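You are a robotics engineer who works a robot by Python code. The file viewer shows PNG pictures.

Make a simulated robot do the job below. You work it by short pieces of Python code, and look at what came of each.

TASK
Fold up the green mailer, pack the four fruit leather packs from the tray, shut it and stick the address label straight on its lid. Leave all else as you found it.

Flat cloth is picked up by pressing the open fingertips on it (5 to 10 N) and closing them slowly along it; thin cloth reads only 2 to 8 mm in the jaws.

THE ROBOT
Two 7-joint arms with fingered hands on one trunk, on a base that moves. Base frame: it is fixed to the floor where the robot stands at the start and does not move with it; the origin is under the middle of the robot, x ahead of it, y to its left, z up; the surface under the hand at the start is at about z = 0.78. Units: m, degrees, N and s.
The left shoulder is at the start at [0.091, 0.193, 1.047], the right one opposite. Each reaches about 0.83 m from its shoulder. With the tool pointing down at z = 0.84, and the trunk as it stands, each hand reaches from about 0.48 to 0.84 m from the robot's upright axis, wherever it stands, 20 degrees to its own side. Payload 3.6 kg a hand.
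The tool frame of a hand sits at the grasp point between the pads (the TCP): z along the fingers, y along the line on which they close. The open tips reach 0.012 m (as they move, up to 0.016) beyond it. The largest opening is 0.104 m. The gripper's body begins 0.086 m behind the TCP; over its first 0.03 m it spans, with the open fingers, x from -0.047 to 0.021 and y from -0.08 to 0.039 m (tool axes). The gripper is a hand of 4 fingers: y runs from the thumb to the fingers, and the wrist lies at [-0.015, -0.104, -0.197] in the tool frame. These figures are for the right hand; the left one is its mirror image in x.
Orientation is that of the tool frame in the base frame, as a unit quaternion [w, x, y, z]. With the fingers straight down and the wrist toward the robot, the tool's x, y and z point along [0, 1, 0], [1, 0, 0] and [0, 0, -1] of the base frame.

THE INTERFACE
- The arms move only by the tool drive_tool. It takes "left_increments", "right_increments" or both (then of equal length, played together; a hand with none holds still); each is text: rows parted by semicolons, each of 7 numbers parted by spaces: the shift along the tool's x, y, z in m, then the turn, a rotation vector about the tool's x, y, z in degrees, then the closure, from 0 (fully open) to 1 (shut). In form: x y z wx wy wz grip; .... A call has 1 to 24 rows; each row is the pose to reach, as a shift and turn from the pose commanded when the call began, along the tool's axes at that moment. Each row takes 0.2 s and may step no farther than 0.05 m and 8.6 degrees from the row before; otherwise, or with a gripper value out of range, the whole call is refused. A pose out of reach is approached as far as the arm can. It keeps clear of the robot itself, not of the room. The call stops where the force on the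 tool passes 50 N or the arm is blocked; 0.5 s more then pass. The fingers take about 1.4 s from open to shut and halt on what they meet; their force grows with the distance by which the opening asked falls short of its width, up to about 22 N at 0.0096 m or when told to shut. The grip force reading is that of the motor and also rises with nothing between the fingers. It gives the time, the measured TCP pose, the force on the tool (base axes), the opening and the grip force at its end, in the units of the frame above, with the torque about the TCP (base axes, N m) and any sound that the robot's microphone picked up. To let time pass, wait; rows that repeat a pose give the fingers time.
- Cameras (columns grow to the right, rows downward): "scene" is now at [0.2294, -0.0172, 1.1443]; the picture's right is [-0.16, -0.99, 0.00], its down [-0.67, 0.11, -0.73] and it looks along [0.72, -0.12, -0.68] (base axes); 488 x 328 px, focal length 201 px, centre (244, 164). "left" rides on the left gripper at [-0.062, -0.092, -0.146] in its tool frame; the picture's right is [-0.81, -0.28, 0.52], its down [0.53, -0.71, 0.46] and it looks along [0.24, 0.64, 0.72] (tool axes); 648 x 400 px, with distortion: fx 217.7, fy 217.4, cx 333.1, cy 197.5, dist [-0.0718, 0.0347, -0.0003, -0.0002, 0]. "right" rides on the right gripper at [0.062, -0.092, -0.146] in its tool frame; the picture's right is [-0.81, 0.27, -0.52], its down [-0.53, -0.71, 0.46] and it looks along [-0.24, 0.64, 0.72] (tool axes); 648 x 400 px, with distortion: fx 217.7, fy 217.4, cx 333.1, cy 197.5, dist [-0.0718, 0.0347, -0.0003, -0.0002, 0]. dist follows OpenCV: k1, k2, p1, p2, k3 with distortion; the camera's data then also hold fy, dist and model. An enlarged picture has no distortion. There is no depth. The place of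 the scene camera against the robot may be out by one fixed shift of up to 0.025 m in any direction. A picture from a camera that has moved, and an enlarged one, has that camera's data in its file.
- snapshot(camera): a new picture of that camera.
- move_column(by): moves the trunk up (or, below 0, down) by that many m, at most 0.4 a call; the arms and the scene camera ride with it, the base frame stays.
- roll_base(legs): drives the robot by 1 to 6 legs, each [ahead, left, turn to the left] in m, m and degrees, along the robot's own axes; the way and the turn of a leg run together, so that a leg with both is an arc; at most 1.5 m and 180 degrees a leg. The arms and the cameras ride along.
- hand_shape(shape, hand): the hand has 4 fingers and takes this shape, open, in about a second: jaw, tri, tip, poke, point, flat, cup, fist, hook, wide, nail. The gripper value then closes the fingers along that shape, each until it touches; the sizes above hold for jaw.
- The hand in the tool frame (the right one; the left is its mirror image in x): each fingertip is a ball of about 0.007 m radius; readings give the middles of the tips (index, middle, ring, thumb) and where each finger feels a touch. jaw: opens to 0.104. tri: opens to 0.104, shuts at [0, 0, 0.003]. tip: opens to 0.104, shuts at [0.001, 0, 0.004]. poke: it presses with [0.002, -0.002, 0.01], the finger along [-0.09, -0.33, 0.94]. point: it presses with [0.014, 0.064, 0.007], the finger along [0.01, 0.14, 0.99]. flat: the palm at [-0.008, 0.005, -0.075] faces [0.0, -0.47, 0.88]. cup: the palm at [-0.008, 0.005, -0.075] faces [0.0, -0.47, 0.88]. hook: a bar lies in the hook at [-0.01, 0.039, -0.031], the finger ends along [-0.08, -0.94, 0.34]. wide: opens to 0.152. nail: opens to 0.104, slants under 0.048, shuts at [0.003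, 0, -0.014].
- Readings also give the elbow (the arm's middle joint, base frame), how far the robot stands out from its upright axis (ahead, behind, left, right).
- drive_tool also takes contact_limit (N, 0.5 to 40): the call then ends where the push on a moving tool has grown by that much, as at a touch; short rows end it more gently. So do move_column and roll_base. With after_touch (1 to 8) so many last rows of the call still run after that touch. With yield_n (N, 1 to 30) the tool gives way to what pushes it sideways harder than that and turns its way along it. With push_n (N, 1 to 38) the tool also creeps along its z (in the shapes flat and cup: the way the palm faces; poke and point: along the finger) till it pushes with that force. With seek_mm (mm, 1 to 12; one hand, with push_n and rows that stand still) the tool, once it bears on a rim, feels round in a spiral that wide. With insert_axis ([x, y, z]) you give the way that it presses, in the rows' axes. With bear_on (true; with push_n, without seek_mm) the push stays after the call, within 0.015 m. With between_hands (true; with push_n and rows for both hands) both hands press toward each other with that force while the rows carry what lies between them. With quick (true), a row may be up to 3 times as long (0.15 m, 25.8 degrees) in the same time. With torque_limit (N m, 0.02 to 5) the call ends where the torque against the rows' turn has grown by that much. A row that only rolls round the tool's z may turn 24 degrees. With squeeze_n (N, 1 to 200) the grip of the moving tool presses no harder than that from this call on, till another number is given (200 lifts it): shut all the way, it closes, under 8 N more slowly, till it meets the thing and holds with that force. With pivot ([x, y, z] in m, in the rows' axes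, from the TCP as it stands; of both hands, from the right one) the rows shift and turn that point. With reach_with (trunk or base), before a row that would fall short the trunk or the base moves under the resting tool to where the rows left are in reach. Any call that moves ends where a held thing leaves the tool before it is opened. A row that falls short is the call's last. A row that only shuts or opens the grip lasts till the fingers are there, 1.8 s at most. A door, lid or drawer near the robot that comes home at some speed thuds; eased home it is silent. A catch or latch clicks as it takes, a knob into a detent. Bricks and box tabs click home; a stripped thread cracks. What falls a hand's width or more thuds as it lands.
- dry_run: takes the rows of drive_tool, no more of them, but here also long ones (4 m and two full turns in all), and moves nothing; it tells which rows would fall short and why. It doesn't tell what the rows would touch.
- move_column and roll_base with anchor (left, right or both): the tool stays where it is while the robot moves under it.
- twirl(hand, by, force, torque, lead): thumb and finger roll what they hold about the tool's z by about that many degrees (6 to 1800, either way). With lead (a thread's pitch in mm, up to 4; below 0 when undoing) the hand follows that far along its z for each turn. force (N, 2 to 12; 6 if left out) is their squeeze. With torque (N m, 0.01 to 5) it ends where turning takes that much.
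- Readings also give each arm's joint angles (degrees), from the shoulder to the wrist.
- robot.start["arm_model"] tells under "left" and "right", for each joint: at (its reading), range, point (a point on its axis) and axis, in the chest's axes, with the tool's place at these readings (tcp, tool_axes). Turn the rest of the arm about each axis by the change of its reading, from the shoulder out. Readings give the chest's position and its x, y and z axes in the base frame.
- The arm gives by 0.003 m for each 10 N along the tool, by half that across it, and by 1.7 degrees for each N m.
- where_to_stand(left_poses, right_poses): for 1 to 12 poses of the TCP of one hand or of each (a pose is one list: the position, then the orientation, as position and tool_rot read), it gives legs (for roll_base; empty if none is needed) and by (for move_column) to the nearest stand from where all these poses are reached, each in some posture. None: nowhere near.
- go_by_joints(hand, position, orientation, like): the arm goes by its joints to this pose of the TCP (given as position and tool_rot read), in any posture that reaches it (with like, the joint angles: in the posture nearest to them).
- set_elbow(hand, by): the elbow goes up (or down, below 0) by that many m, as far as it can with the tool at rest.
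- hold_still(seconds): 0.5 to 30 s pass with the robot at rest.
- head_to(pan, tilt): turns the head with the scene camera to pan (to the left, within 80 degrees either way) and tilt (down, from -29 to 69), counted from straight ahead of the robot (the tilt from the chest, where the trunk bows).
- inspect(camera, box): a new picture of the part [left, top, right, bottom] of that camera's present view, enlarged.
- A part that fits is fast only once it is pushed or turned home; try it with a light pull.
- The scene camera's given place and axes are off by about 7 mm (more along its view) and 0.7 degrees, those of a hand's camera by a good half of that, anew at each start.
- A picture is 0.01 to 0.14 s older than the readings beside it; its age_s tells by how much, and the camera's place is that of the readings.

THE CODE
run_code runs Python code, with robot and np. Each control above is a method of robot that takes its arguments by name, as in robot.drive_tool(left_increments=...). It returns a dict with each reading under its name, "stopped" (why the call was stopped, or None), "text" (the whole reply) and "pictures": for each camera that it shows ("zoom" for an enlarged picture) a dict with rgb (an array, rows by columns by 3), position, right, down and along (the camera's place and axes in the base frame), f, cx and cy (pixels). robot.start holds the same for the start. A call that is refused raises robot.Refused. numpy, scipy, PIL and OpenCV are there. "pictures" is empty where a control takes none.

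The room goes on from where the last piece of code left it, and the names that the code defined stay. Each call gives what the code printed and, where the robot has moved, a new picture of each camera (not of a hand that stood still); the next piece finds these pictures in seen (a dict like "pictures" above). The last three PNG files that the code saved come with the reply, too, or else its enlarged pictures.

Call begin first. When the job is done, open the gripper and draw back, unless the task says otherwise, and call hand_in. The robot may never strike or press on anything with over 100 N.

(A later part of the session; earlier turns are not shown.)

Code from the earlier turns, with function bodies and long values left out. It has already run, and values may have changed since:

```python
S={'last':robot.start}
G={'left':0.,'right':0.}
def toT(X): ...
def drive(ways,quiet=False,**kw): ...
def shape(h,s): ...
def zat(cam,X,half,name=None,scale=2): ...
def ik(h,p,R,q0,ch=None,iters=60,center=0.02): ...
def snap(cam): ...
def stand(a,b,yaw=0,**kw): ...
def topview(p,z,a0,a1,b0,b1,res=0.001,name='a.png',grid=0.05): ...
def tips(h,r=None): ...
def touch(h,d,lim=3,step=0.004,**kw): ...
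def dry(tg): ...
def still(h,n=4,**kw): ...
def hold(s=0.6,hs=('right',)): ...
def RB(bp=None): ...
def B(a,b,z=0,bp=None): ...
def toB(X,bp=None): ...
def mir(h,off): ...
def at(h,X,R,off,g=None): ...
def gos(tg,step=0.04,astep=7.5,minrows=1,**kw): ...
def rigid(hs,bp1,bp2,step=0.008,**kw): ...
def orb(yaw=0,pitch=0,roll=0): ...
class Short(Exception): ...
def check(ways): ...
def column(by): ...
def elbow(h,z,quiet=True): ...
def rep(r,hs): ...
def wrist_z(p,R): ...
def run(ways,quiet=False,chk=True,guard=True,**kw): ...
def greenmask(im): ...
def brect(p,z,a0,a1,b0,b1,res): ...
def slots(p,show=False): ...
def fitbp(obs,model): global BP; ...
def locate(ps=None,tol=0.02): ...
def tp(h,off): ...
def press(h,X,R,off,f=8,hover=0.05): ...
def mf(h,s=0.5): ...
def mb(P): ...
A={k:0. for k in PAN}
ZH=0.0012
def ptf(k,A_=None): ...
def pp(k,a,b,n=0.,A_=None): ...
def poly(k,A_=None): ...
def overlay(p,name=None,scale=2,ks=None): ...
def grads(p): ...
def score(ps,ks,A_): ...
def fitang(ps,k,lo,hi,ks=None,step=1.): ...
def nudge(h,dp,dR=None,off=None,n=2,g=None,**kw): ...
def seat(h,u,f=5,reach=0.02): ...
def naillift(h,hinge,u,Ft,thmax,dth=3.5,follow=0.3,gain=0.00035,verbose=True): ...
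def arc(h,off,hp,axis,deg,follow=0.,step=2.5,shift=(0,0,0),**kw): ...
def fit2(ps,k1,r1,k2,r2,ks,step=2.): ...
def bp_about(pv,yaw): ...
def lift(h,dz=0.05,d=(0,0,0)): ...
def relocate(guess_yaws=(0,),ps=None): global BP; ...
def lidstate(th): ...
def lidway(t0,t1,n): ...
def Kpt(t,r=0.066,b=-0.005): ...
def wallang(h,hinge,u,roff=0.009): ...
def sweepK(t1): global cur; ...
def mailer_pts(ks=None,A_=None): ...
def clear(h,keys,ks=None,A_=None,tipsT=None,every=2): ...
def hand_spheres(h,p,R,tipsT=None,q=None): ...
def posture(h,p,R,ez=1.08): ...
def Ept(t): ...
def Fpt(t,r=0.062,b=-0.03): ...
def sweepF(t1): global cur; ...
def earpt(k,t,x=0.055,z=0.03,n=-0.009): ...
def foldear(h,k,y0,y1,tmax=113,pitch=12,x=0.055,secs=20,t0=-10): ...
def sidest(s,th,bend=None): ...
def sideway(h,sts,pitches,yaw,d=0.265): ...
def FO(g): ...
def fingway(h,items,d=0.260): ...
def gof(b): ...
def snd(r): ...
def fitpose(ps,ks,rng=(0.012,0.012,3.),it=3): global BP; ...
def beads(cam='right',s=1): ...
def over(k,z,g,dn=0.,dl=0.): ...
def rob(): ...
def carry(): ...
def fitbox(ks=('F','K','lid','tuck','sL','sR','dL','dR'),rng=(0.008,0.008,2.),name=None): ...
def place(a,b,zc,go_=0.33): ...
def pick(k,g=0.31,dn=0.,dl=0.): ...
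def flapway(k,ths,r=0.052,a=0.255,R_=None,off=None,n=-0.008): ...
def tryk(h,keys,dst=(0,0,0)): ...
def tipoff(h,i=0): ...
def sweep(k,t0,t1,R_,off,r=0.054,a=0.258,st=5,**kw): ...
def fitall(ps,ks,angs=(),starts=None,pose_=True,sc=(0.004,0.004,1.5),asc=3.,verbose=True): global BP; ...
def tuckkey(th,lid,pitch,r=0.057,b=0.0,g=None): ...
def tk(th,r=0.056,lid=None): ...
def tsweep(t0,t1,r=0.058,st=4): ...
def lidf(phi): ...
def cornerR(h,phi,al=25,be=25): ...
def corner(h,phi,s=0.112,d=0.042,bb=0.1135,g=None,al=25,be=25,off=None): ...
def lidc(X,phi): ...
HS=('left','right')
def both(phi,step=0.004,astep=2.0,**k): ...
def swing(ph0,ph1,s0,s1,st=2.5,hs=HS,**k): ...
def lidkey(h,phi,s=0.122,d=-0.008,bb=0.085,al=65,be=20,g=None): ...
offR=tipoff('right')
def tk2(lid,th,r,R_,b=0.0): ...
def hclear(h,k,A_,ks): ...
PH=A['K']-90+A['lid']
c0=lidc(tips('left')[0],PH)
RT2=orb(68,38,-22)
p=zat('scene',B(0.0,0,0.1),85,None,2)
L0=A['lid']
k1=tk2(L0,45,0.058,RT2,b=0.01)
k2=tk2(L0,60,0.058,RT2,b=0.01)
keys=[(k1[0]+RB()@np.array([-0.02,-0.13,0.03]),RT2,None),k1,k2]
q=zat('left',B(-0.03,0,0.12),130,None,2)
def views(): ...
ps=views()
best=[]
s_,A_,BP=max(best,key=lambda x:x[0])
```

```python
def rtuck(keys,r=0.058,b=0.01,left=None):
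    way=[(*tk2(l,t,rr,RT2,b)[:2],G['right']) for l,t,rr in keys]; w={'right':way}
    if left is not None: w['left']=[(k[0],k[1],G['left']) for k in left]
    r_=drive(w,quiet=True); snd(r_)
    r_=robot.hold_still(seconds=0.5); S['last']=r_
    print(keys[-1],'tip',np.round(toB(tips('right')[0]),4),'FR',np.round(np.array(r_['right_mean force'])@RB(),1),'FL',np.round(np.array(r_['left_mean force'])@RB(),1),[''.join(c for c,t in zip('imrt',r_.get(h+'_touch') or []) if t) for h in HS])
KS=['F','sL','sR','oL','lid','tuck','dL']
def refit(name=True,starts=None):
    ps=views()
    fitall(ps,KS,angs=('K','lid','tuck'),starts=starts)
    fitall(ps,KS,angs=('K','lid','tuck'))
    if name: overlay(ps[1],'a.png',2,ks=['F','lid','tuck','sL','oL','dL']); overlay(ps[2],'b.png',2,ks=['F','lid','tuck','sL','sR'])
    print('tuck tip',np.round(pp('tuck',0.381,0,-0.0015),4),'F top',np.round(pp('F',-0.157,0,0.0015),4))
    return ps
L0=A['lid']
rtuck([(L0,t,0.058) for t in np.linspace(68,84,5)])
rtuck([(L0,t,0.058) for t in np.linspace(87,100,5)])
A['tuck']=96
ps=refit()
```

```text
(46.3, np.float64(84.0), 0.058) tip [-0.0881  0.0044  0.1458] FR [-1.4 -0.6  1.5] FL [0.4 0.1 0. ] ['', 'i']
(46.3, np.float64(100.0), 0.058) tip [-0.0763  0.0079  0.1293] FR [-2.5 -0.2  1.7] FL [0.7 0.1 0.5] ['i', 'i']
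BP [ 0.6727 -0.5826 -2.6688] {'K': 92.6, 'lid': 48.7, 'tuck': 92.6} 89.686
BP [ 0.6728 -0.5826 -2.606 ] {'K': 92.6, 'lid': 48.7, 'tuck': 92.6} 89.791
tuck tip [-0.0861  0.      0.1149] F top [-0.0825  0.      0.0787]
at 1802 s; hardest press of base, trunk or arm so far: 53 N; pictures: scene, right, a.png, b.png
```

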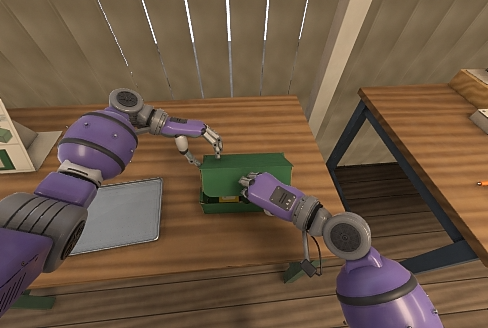

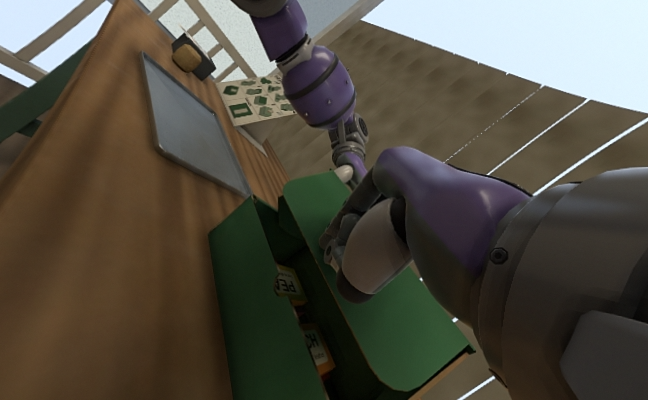

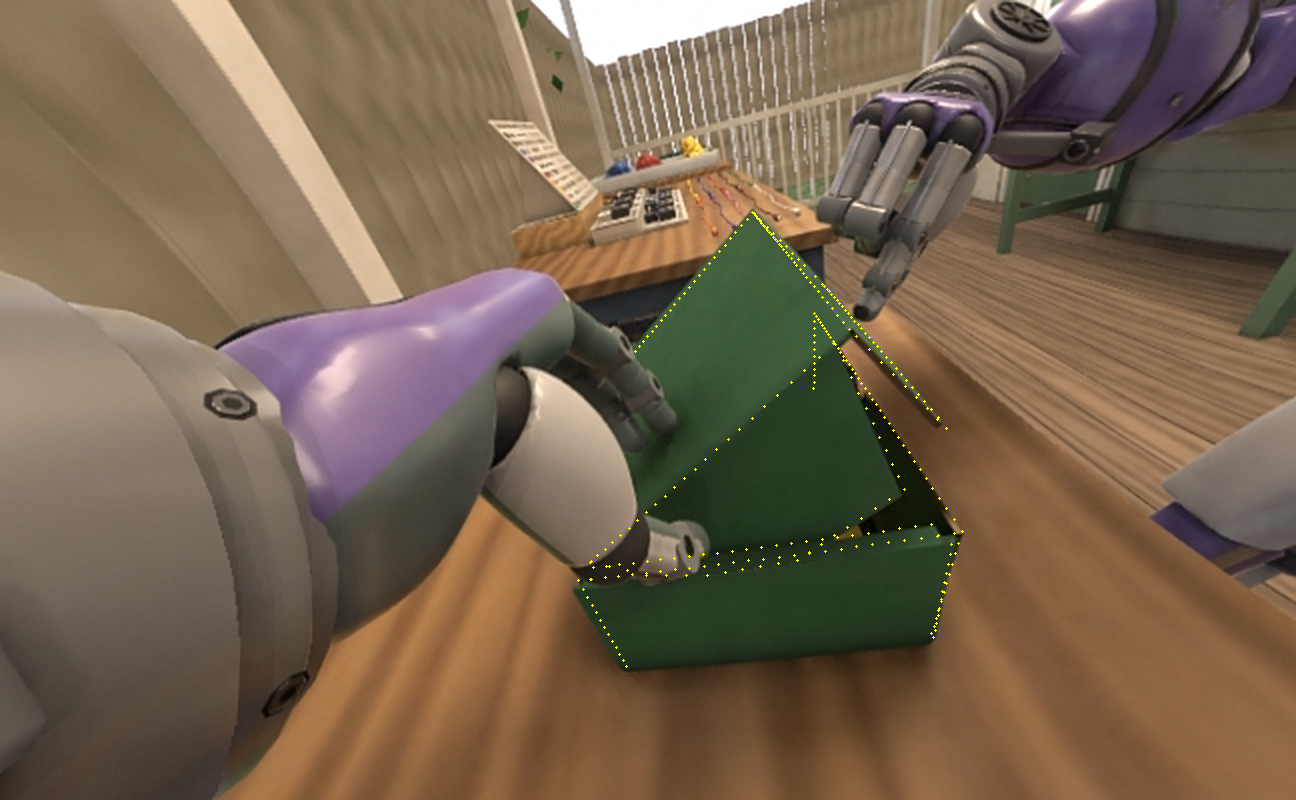

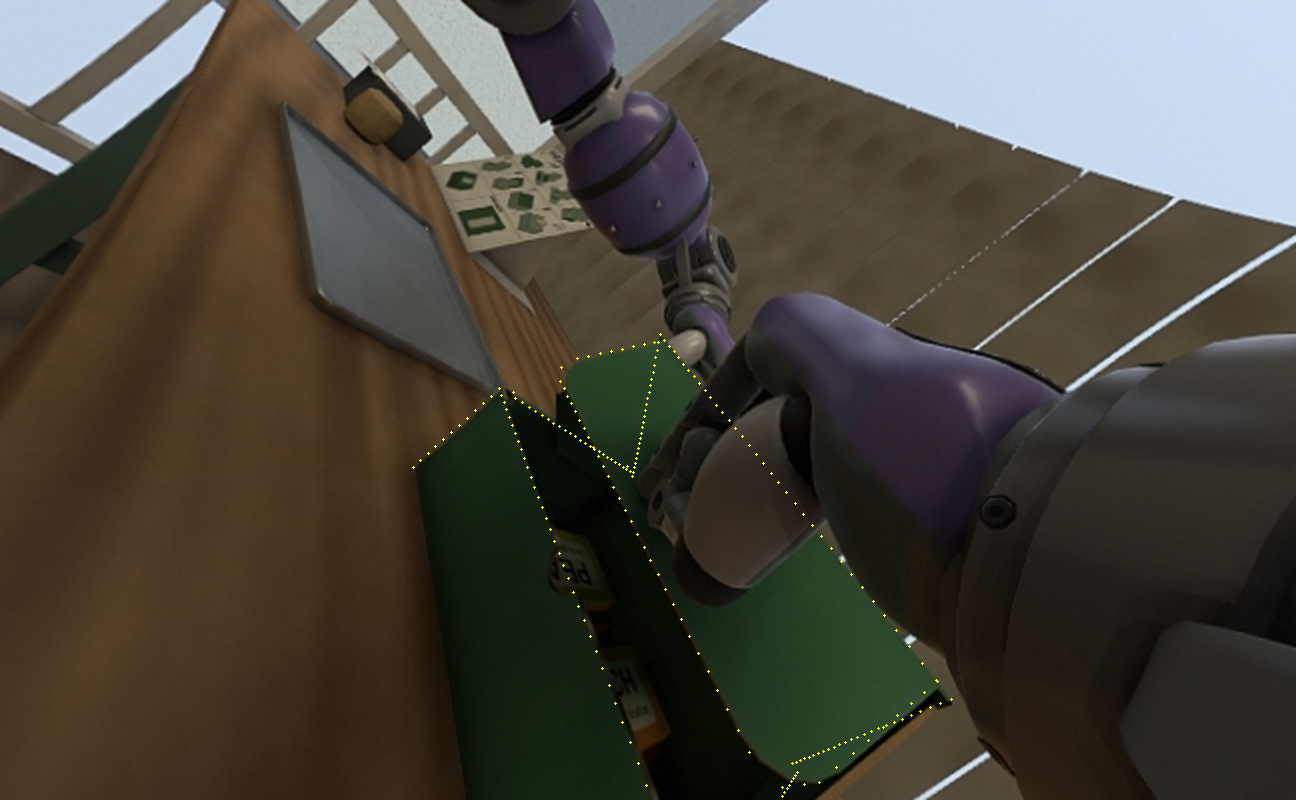

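```python
PH=A['K']-90+A['lid']; c0=lidc(tips('left')[0],PH); print(PH,c0)
ks_=[lidkey('left',PH,s=0.05,d=c0[1]-0.001,bb=0.083,al=72,be=30),lidkey('left',PH,s=0.014,d=c0[1]-0.001,bb=0.084,al=74,be=45)]
for o in tryk('left',ks_): print(o)
p_,R_,_=ks_[-1]; print([np.round(toB(p_+R_@np.array(t)),3).tolist() for t in S['last']['left_fingertips']])
gos({'left':ks_},step=0.008,astep=4,guard=False); print(mf('left'),mf('right'),lidc(tips('left')[0],PH))
ps=refit()
```

```text
51.3 [ 0.0668 -0.0089  0.0742]
([58, 27, -30, 71, 88, -79, -61], np.float64(0.0), 36, np.float64(1.05))
([55, 29, -32, 76, 81, -67, -66], np.float64(0.0), 48, np.float64(1.04))
[[0.071, 0.084, 0.095], [0.088, 0.087, 0.097], [0.103, 0.089, 0.103], [0.067, 0.14, 0.085]]
[1803.8] L T=[ 0.7507 -0.4719  0.873 ] F=[-0.9  0.2 -0.3] gap=0.0428 J=[52, 25, -25, 76, 76, -72, -67] ez=1.03
[-0.1511 -0.4875 -0.2   ] [-1.6726  0.5551  1.98  ] [ 0.0133 -0.0102  0.0855]
BP [ 0.6723 -0.5818 -2.9949] {'K': 92.7, 'lid': 48.7, 'tuck': 93.1} 88.185
BP [ 0.6723 -0.5819 -2.7758] {'K': 92.8, 'lid': 48.6, 'tuck': 93.5} 88.256
tuck tip [-0.0855  0.      0.114 ] F top [-0.0825  0.      0.0787]
at 1805 s; hardest press of base, trunk or arm so far: 53 N; pictures: scene, left, a.png, b.png
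```

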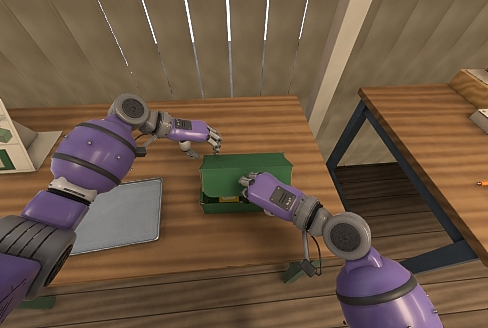

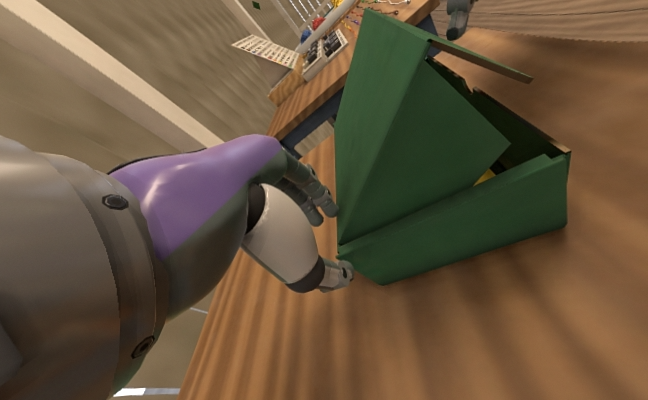

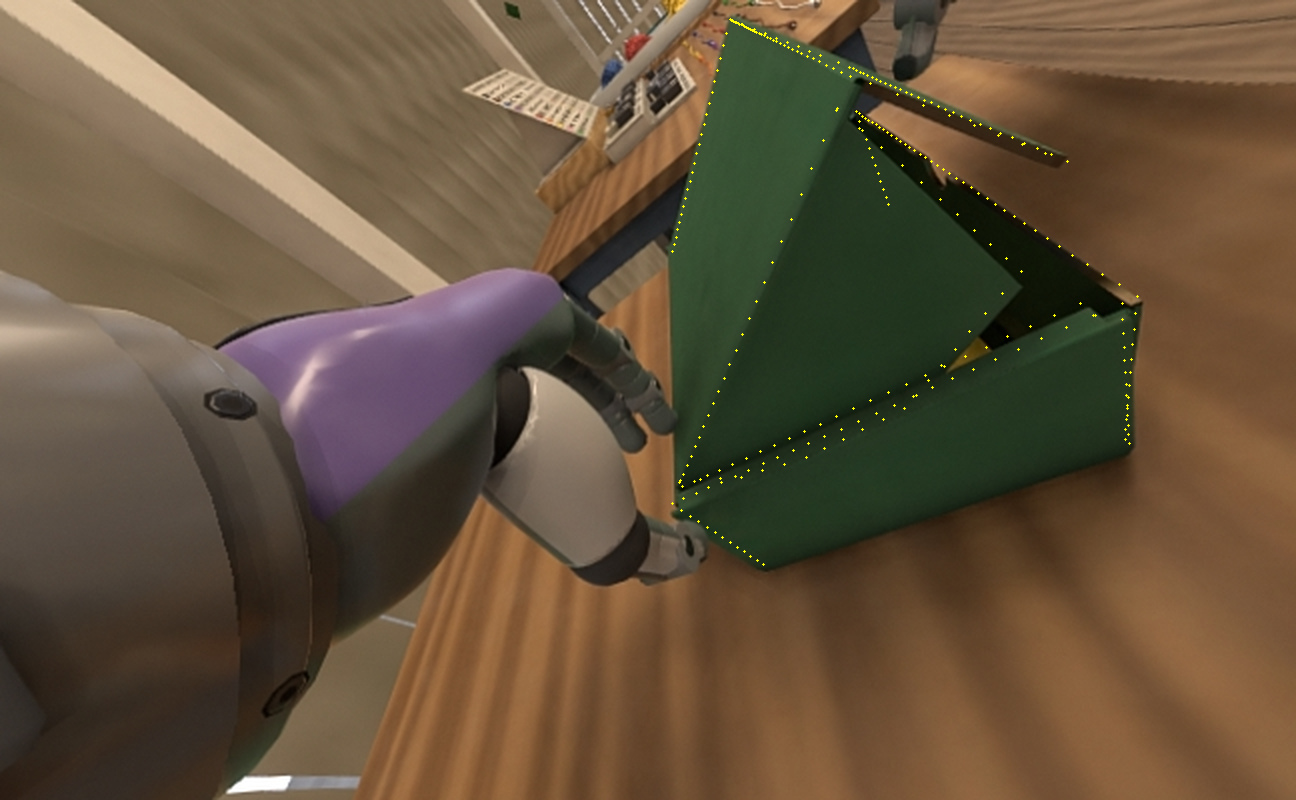

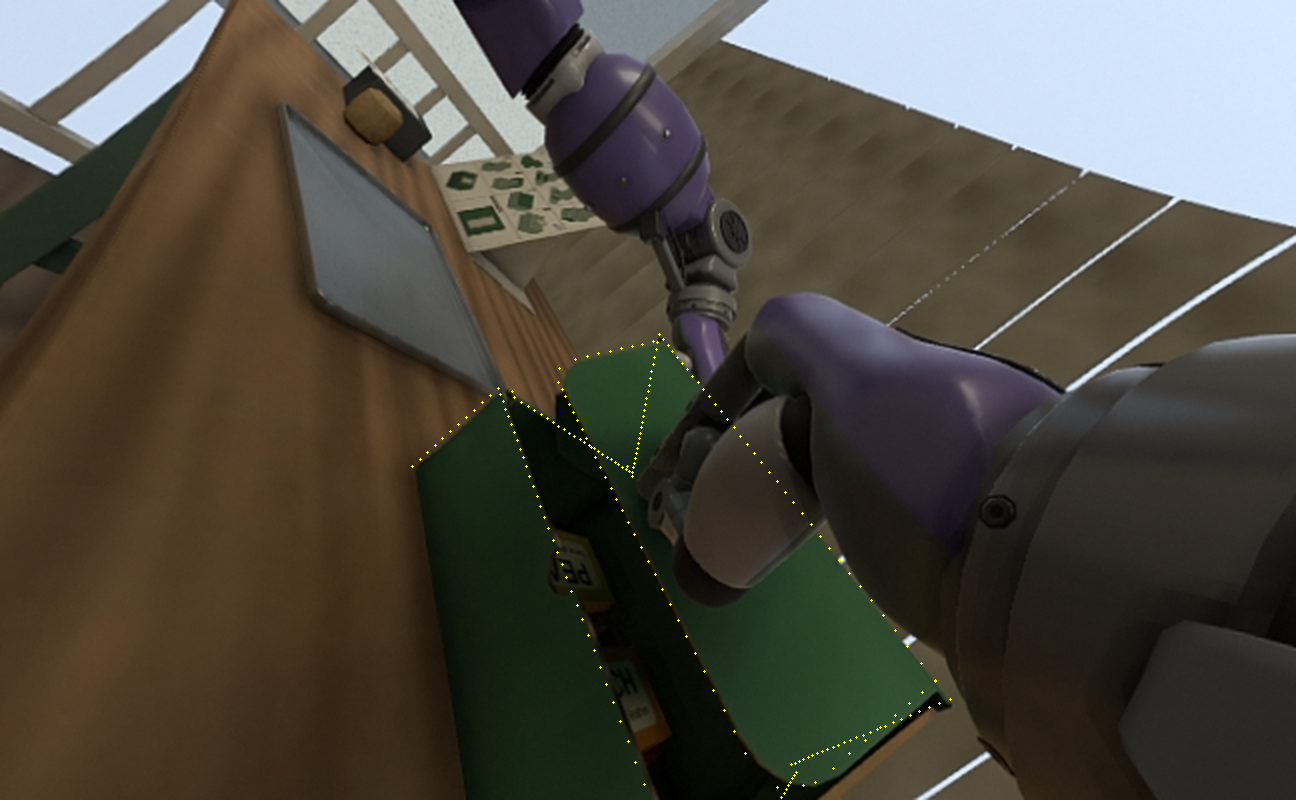

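```python
t=toB(tips('left')[0]); nudge('left',RB()@np.array([0.0775-t[0],-0.002,0]))
r=touch('left',[0,0,-0.012],lim=4.0,step=0.0015,guard=False); print(toB(tips('left')[0]))
nudge('left',[0,0,-0.0015]); print(mf('left'))
X0=toB(tips('right')[0]); Rk,tk_=ptf('tuck'); loc=Rk.T@(X0-tk_); print('finger on flap',loc-[0.308,0,ZH])
r0=loc[0]-0.308; L0=A['lid']
rtuck([(l,t,r0) for l,t in zip(np.linspace(L0,53,6)[1:],np.linspace(94,103,6)[1:])],b=loc[1])
A.update(lid=53,tuck=102)
ps=refit()
```

```text
[1807.2] L T=[ 0.7568 -0.4747  0.8681] F=[-0.2 -0.3  0.7] gap=0.0428 J=[53, 24, -25, 74, 76, -71, -68] ez=1.03 touch=i
   STOP stopped in row 6 (left hand): the force on the tool changed by as much as was asked; the commanded pose now li
[0.0786 0.0824 0.09  ]
[2.5442 0.9423 3.05  ]
finger on flap [ 0.0637  0.0016 -0.012 ]
(np.float64(53.0), np.float64(103.0), np.float64(0.06366354141638364)) tip [-0.0815 -0.0024  0.1045] FR [-1.5 -0.3  0.7] FL [1.9 0.3 2.9] ['i', 'im']
BP [ 0.6728 -0.5817 -3.1034] {'K': 92.7, 'lid': 50.8, 'tuck': 106.8} 73.365
BP [ 0.6729 -0.5817 -3.1232] {'K': 92.8, 'lid': 50.6, 'tuck': 106.8} 73.414
tuck tip [-0.0717  0.      0.1005] F top [-0.0825  0.      0.0787]
at 1810 s; hardest press of base, trunk or arm so far: 53 N; pictures: scene, right, left, a.png, b.png
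```

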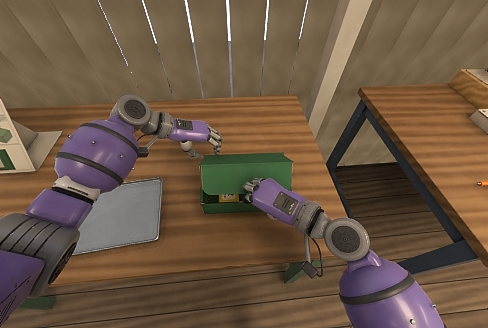

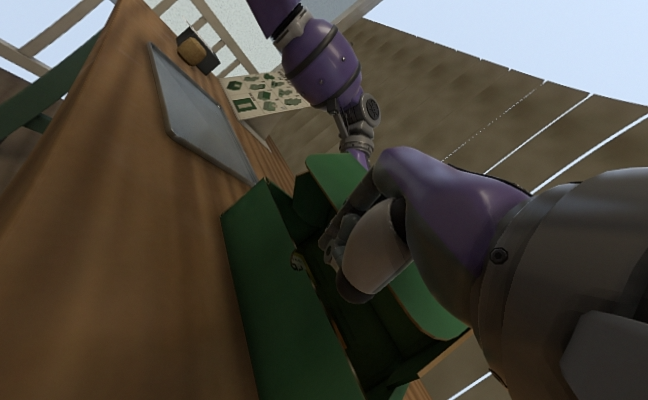

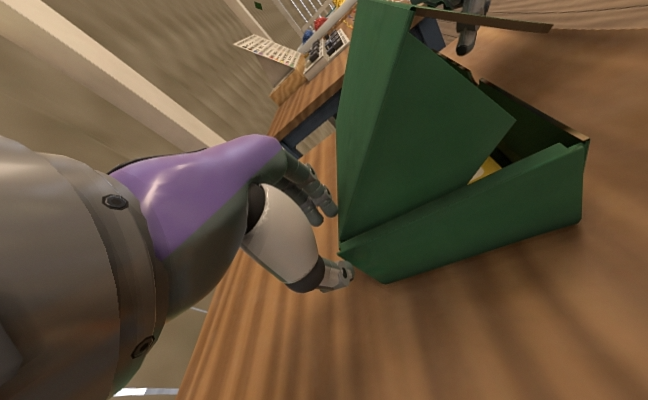

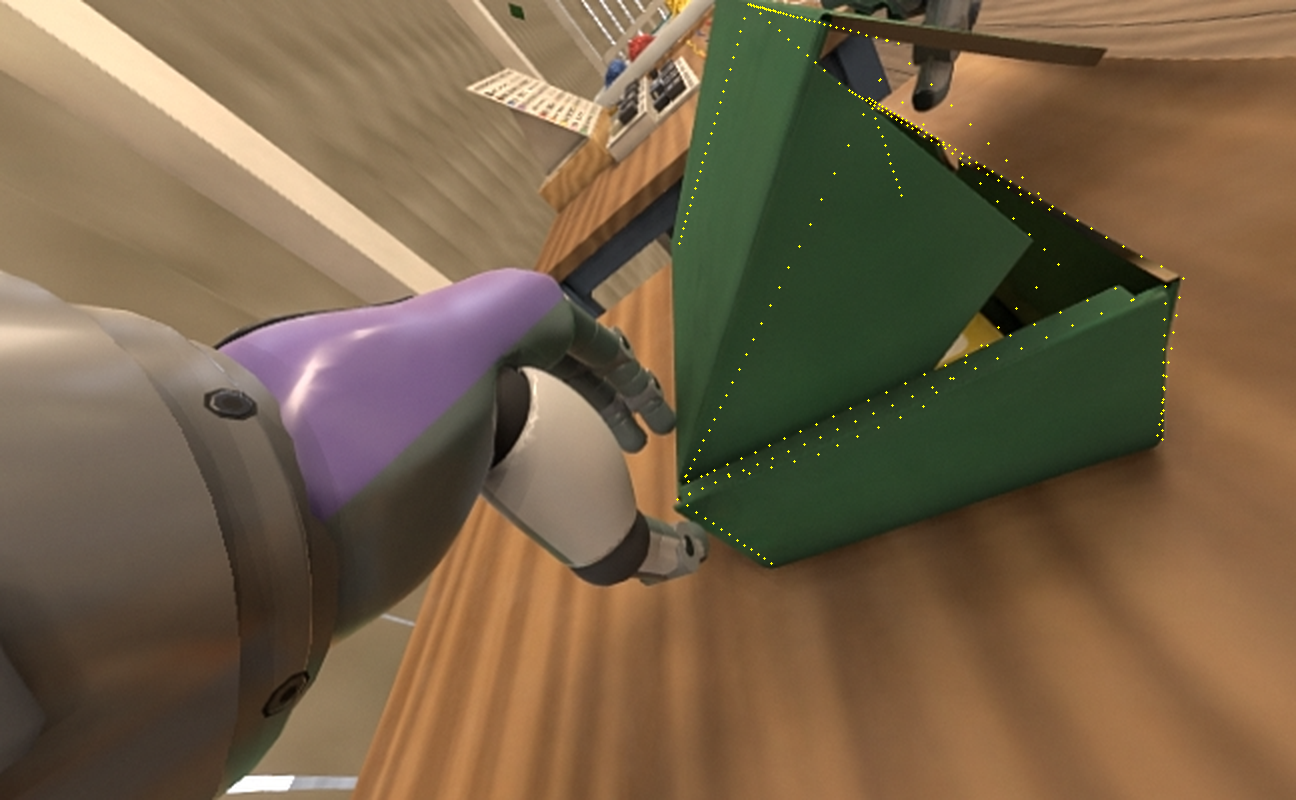

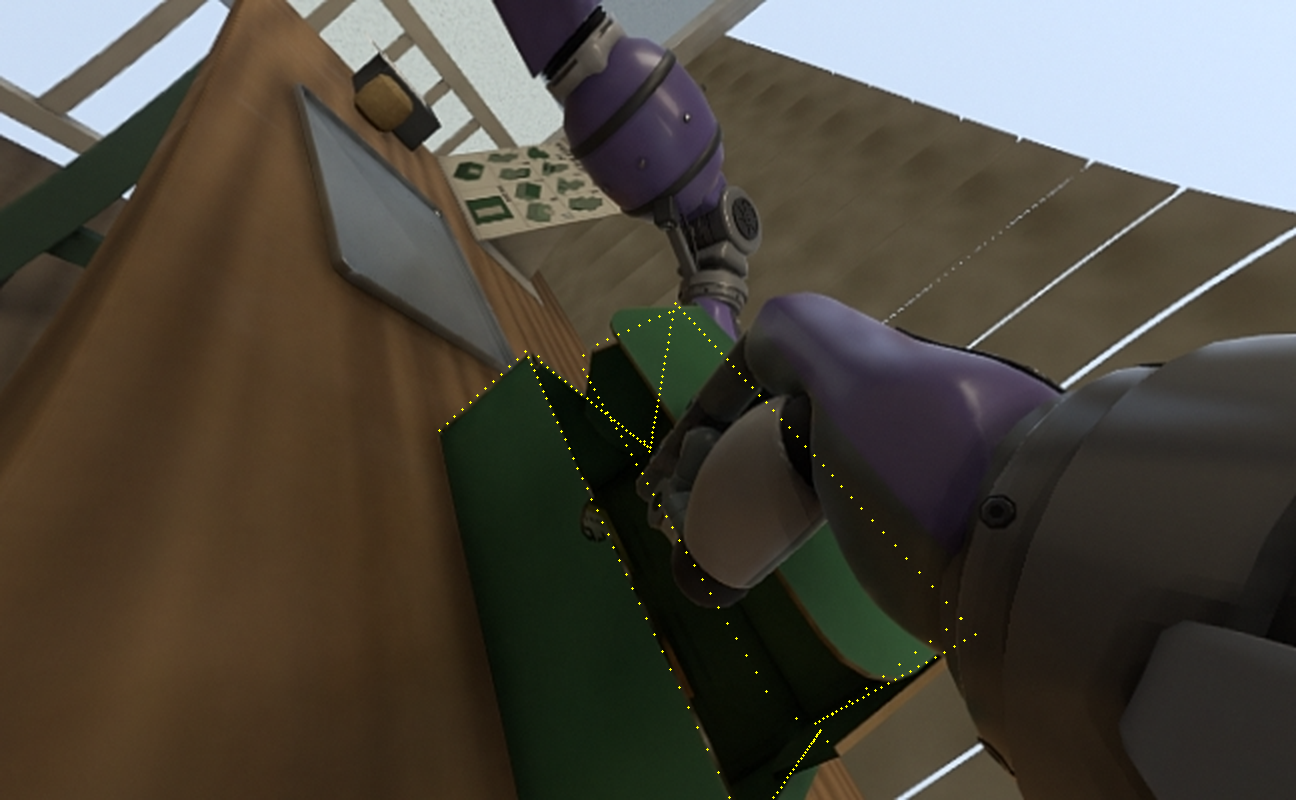

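```python
fit2(ps,'lid',(34,52),'tuck',(66,100),['lid','tuck','dL'],2.)
fitall(ps,KS,angs=('K','lid','tuck'))
PH=A['K']-90+A['lid']; print(PH)
lift('left',0.008)
gos({'left':[lidkey('left',PH,s=0.05,d=-0.016,bb=0.082,al=72,be=32)]},step=0.01,astep=4,guard=False)
H,u,w=lidf(PH)
r=touch('left',RB()@w*0.012,lim=1.0,step=0.0015,guard=False); print(lidc(tips('left')[0],PH))
ps=refit()
```

```text
lid 44.0 tuck 88.0
BP [ 0.673  -0.5824 -2.7077] {'K': 92.8, 'lid': 44.4, 'tuck': 87.6} 85.605
47.199999999999996
[1812.6] L T=[ 0.7289 -0.4738  0.9018] F=[-0.1 -0.   0. ] gap=0.0431 J=[59, 23, -25, 67, 83, -85, -59] ez=1.05
[1814.4] L T=[ 0.7247 -0.4738  0.8966] F=[-0.8 -0.  -0.6] gap=0.0428 J=[58, 23, -25, 68, 83, -85, -59] ez=1.04
   STOP stopped in row 6 (left hand): the force on the tool changed by as much as was asked; the commanded pose now li
[ 0.0504 -0.0102  0.0834]
BP [ 0.6739 -0.5815 -2.8799] {'K': 92.8, 'lid': 44.1, 'tuck': 87.6} 90.868
BP [ 0.6739 -0.5814 -2.8771] {'K': 92.8, 'lid': 44.1, 'tuck': 87.3} 90.799
tuck tip [-0.0879  0.      0.132 ] F top [-0.0825  0.      0.0787]
at 1814 s; hardest press of base, trunk or arm so far: 53 N; pictures: scene, left, a.png, b.png
```

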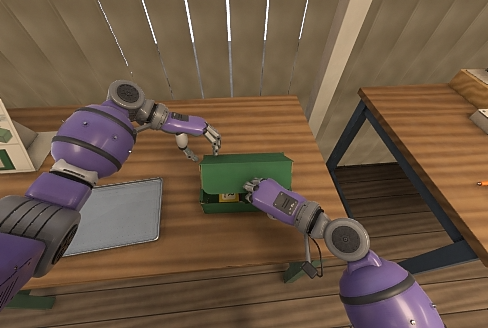

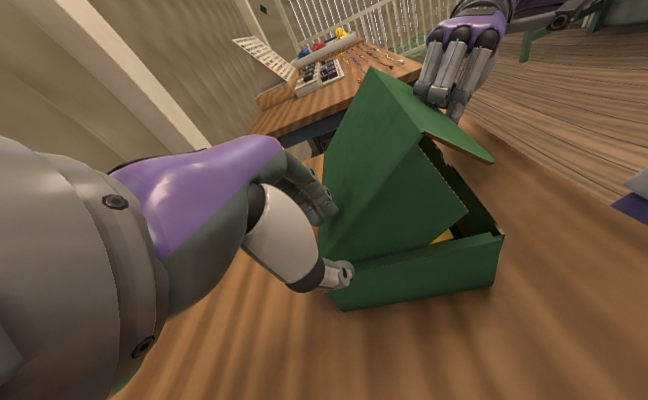

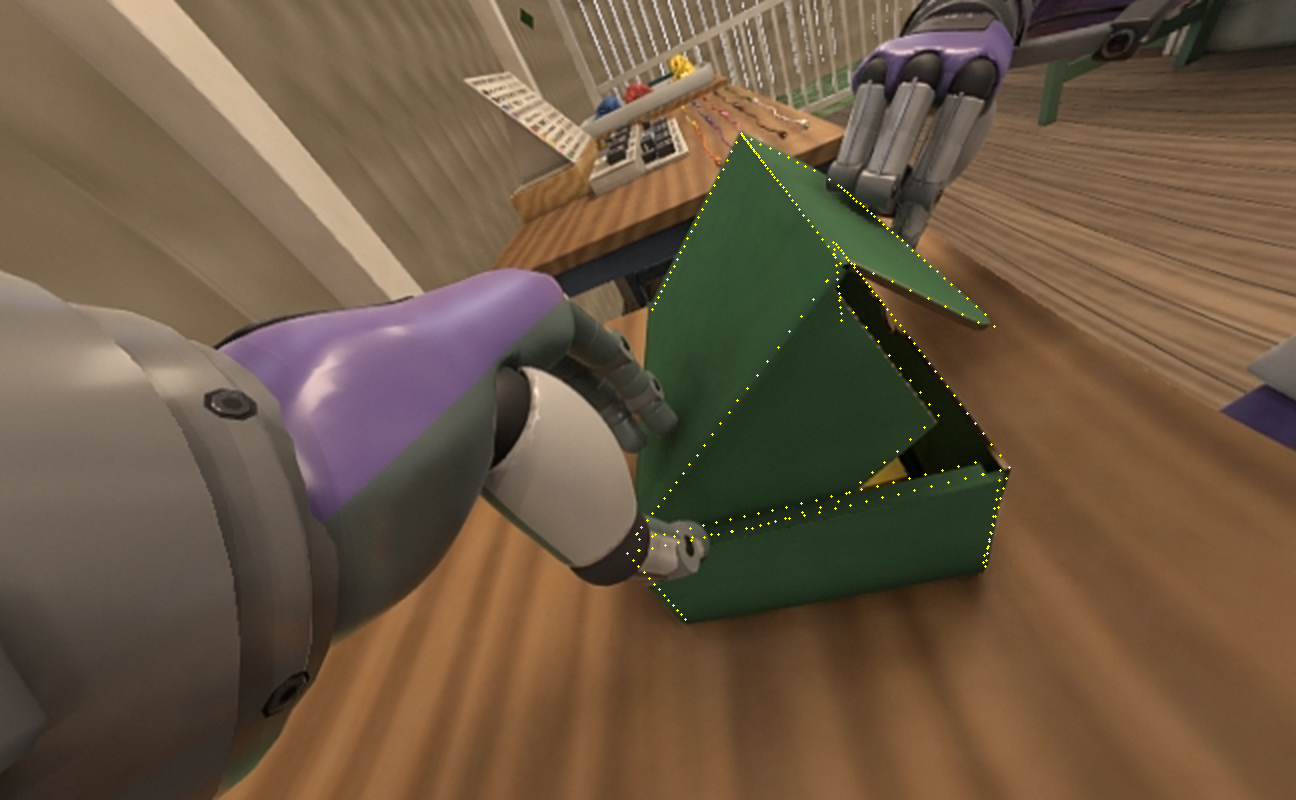

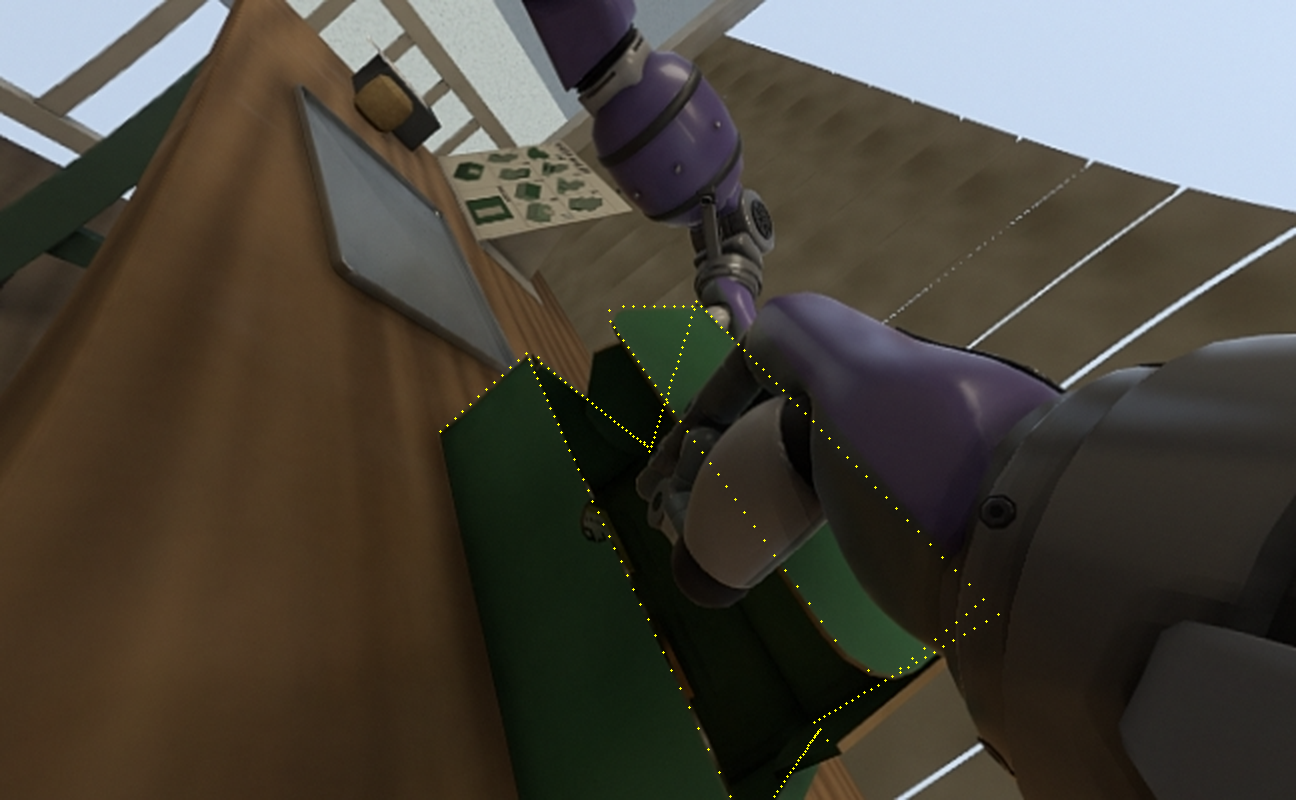

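```python
PH=A['K']-90+A['lid']; H,u,w=lidf(PH)
nudge('left',RB()@w*0.0025,n=2); print(mf('left'),lidc(tips('left')[0],PH))
def tk2(lid,th,r,R_,b=0.0): return at('right',B(*pp('tuck',0.308+r,b,-0.0105,{**A,'tuck':th,'lid':lid})),R_,offR)
nudge('right',RB()@np.array([-0.03,0,0.008]),n=4)
nudge('right',RB()@np.array([-0.005,0,0.04]),n=4)
print(mf('left'),mf('right'))
ps=views(); fit2(ps,'lid',(36,50),'tuck',(62,86),['lid','tuck','dL'],2.); fitall(ps,KS,angs=('K','lid','tuck'))
L0=A['lid']; T0=A['tuck']
offR=tipoff('right')
gos({'right':[tk2(L0,T0-22,0.047,RT2,0.03),tk2(L0,T0-2,0.047,RT2,0.03)]},step=0.01,guard=False)
rtuck([(L0,t,0.047) for t in np.linspace(T0+3,98,7)],b=0.03)
A['tuck']=95
ps=refit()
```

```text
[2.5565 0.8043 2.4   ] [ 0.0505 -0.0086  0.0804]
[0.8177 0.1347 0.46  ] [ 0.3093 -0.0484  0.08  ]
lid 46.0 tuck 72.0
BP [ 0.6745 -0.5813 -2.7818] {'K': 93.2, 'lid': 45.9, 'tuck': 71.6} 92.626
[1821.0] R T=[ 0.5913 -0.5488  0.9471] F=[ 0.2 -0.4  0. ] gap=0.0 J=[7, 15, -20, 129, 48, -42, -53] ez=0.95
(45.9, np.float64(98.0), 0.047) tip [-0.0743  0.0286  0.145 ] FR [-2.4  0.5  2.2] FL [-0.3  0.   0. ] ['', 'i']
BP [ 0.6756 -0.5812 -2.6571] {'K': 93.5, 'lid': 46.3, 'tuck': 93.9} 86.356
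BP [ 0.6754 -0.5812 -2.5599] {'K': 93.4, 'lid': 46.4, 'tuck': 94.5} 86.276
tuck tip [-0.0842  0.      0.1176] F top [-0.0825  0.      0.0787]
at 1823 s; hardest press of base, trunk or arm so far: 53 N; pictures: scene, right, a.png, b.png
```

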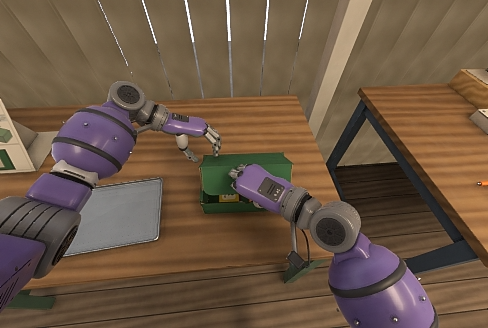

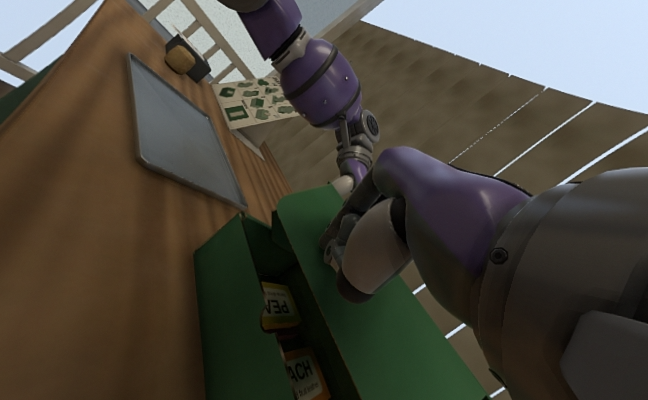

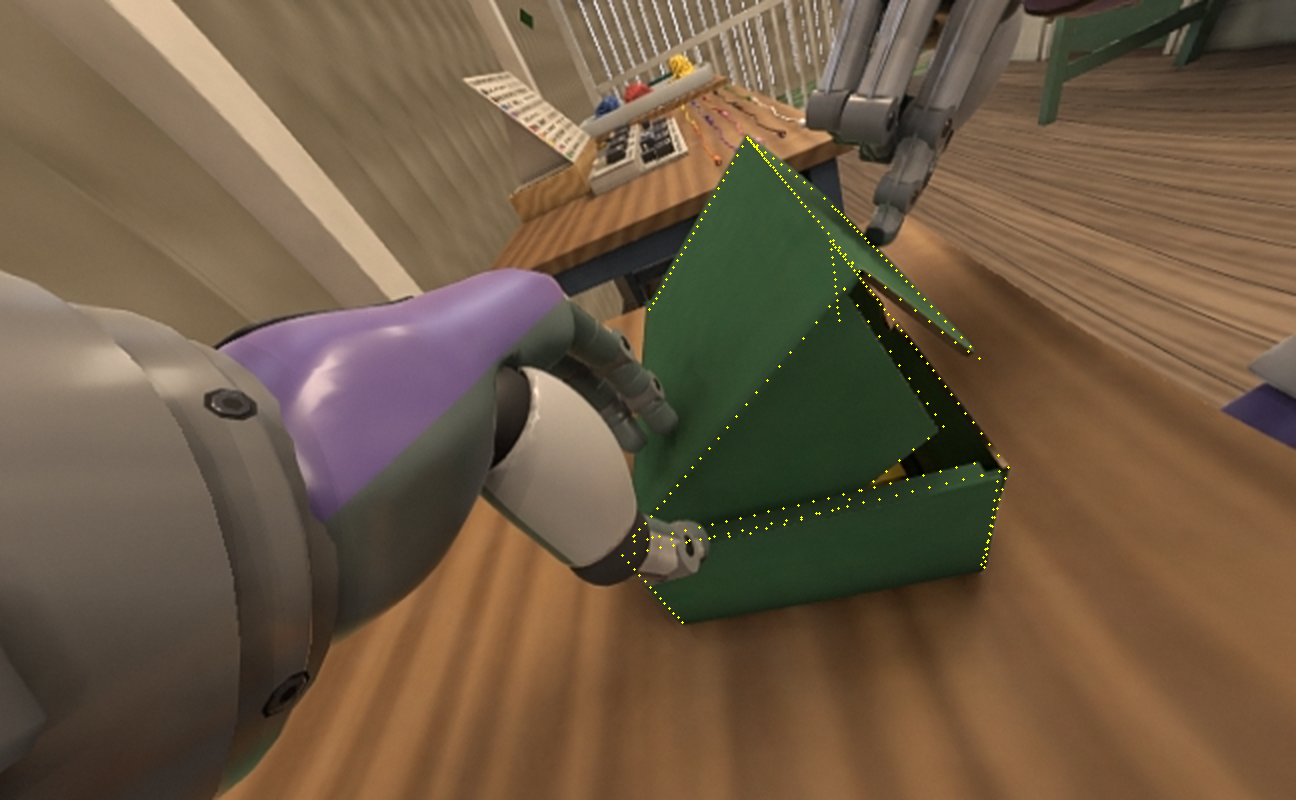

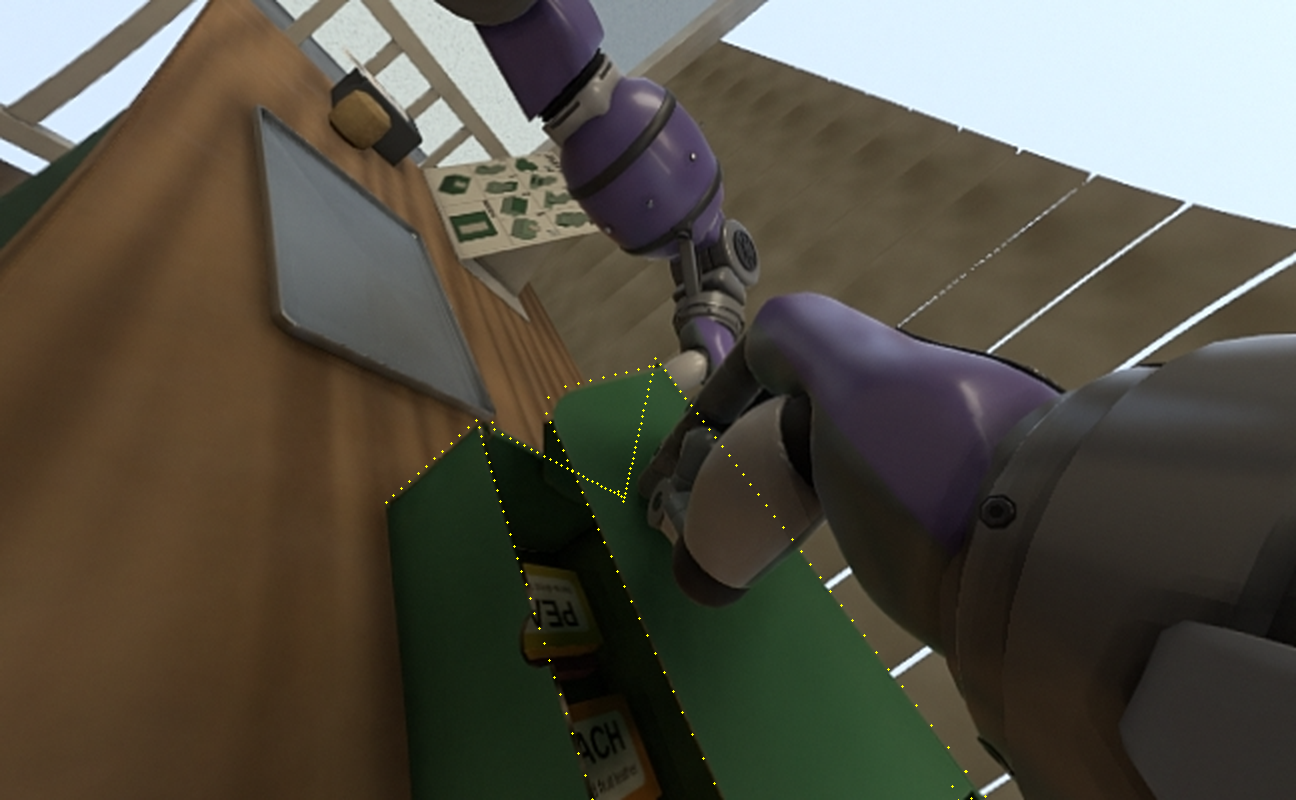

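```python
def close_step(l1,t0,t1,r0=0.047,r1=0.047,n=6,d=-0.0075,s=0.05):
    ls=np.linspace(A['lid'],l1,n+1)[1:]
    left=[lidkey('left',A['K']-90+l,s=s,d=d,bb=0.084,al=74,be=32-0.6*(l-46)) for l in ls]
    rtuck(list(zip(ls,np.linspace(t0,t1,n+1)[1:],np.linspace(r0,r1,n+1)[1:])),b=0.03,left=left)
    A['lid']=l1; A['tuck']=t1-3.5
close_step(54,98,104)
ps=refit()
```

```text
(np.float64(54.0), np.float64(104.0), np.float64(0.047)) tip [-0.0763  0.0305  0.12  ] FR [-3.7 -1.2  0.9] FL [ 1.6 -0.8  3.2] ['i', 'i']
BP [ 0.676  -0.583  -2.3047] {'K': 93.8, 'lid': 54.8, 'tuck': 101.5} 84.285
BP [ 0.676  -0.5829 -2.3102] {'K': 93.8, 'lid': 54.8, 'tuck': 101.5} 84.364
tuck tip [-0.0808  0.      0.0891] F top [-0.0825  0.      0.0787]
at 1826 s; hardest press of base, trunk or arm so far: 53 N; pictures: scene, right, left, a.png, b.png
```

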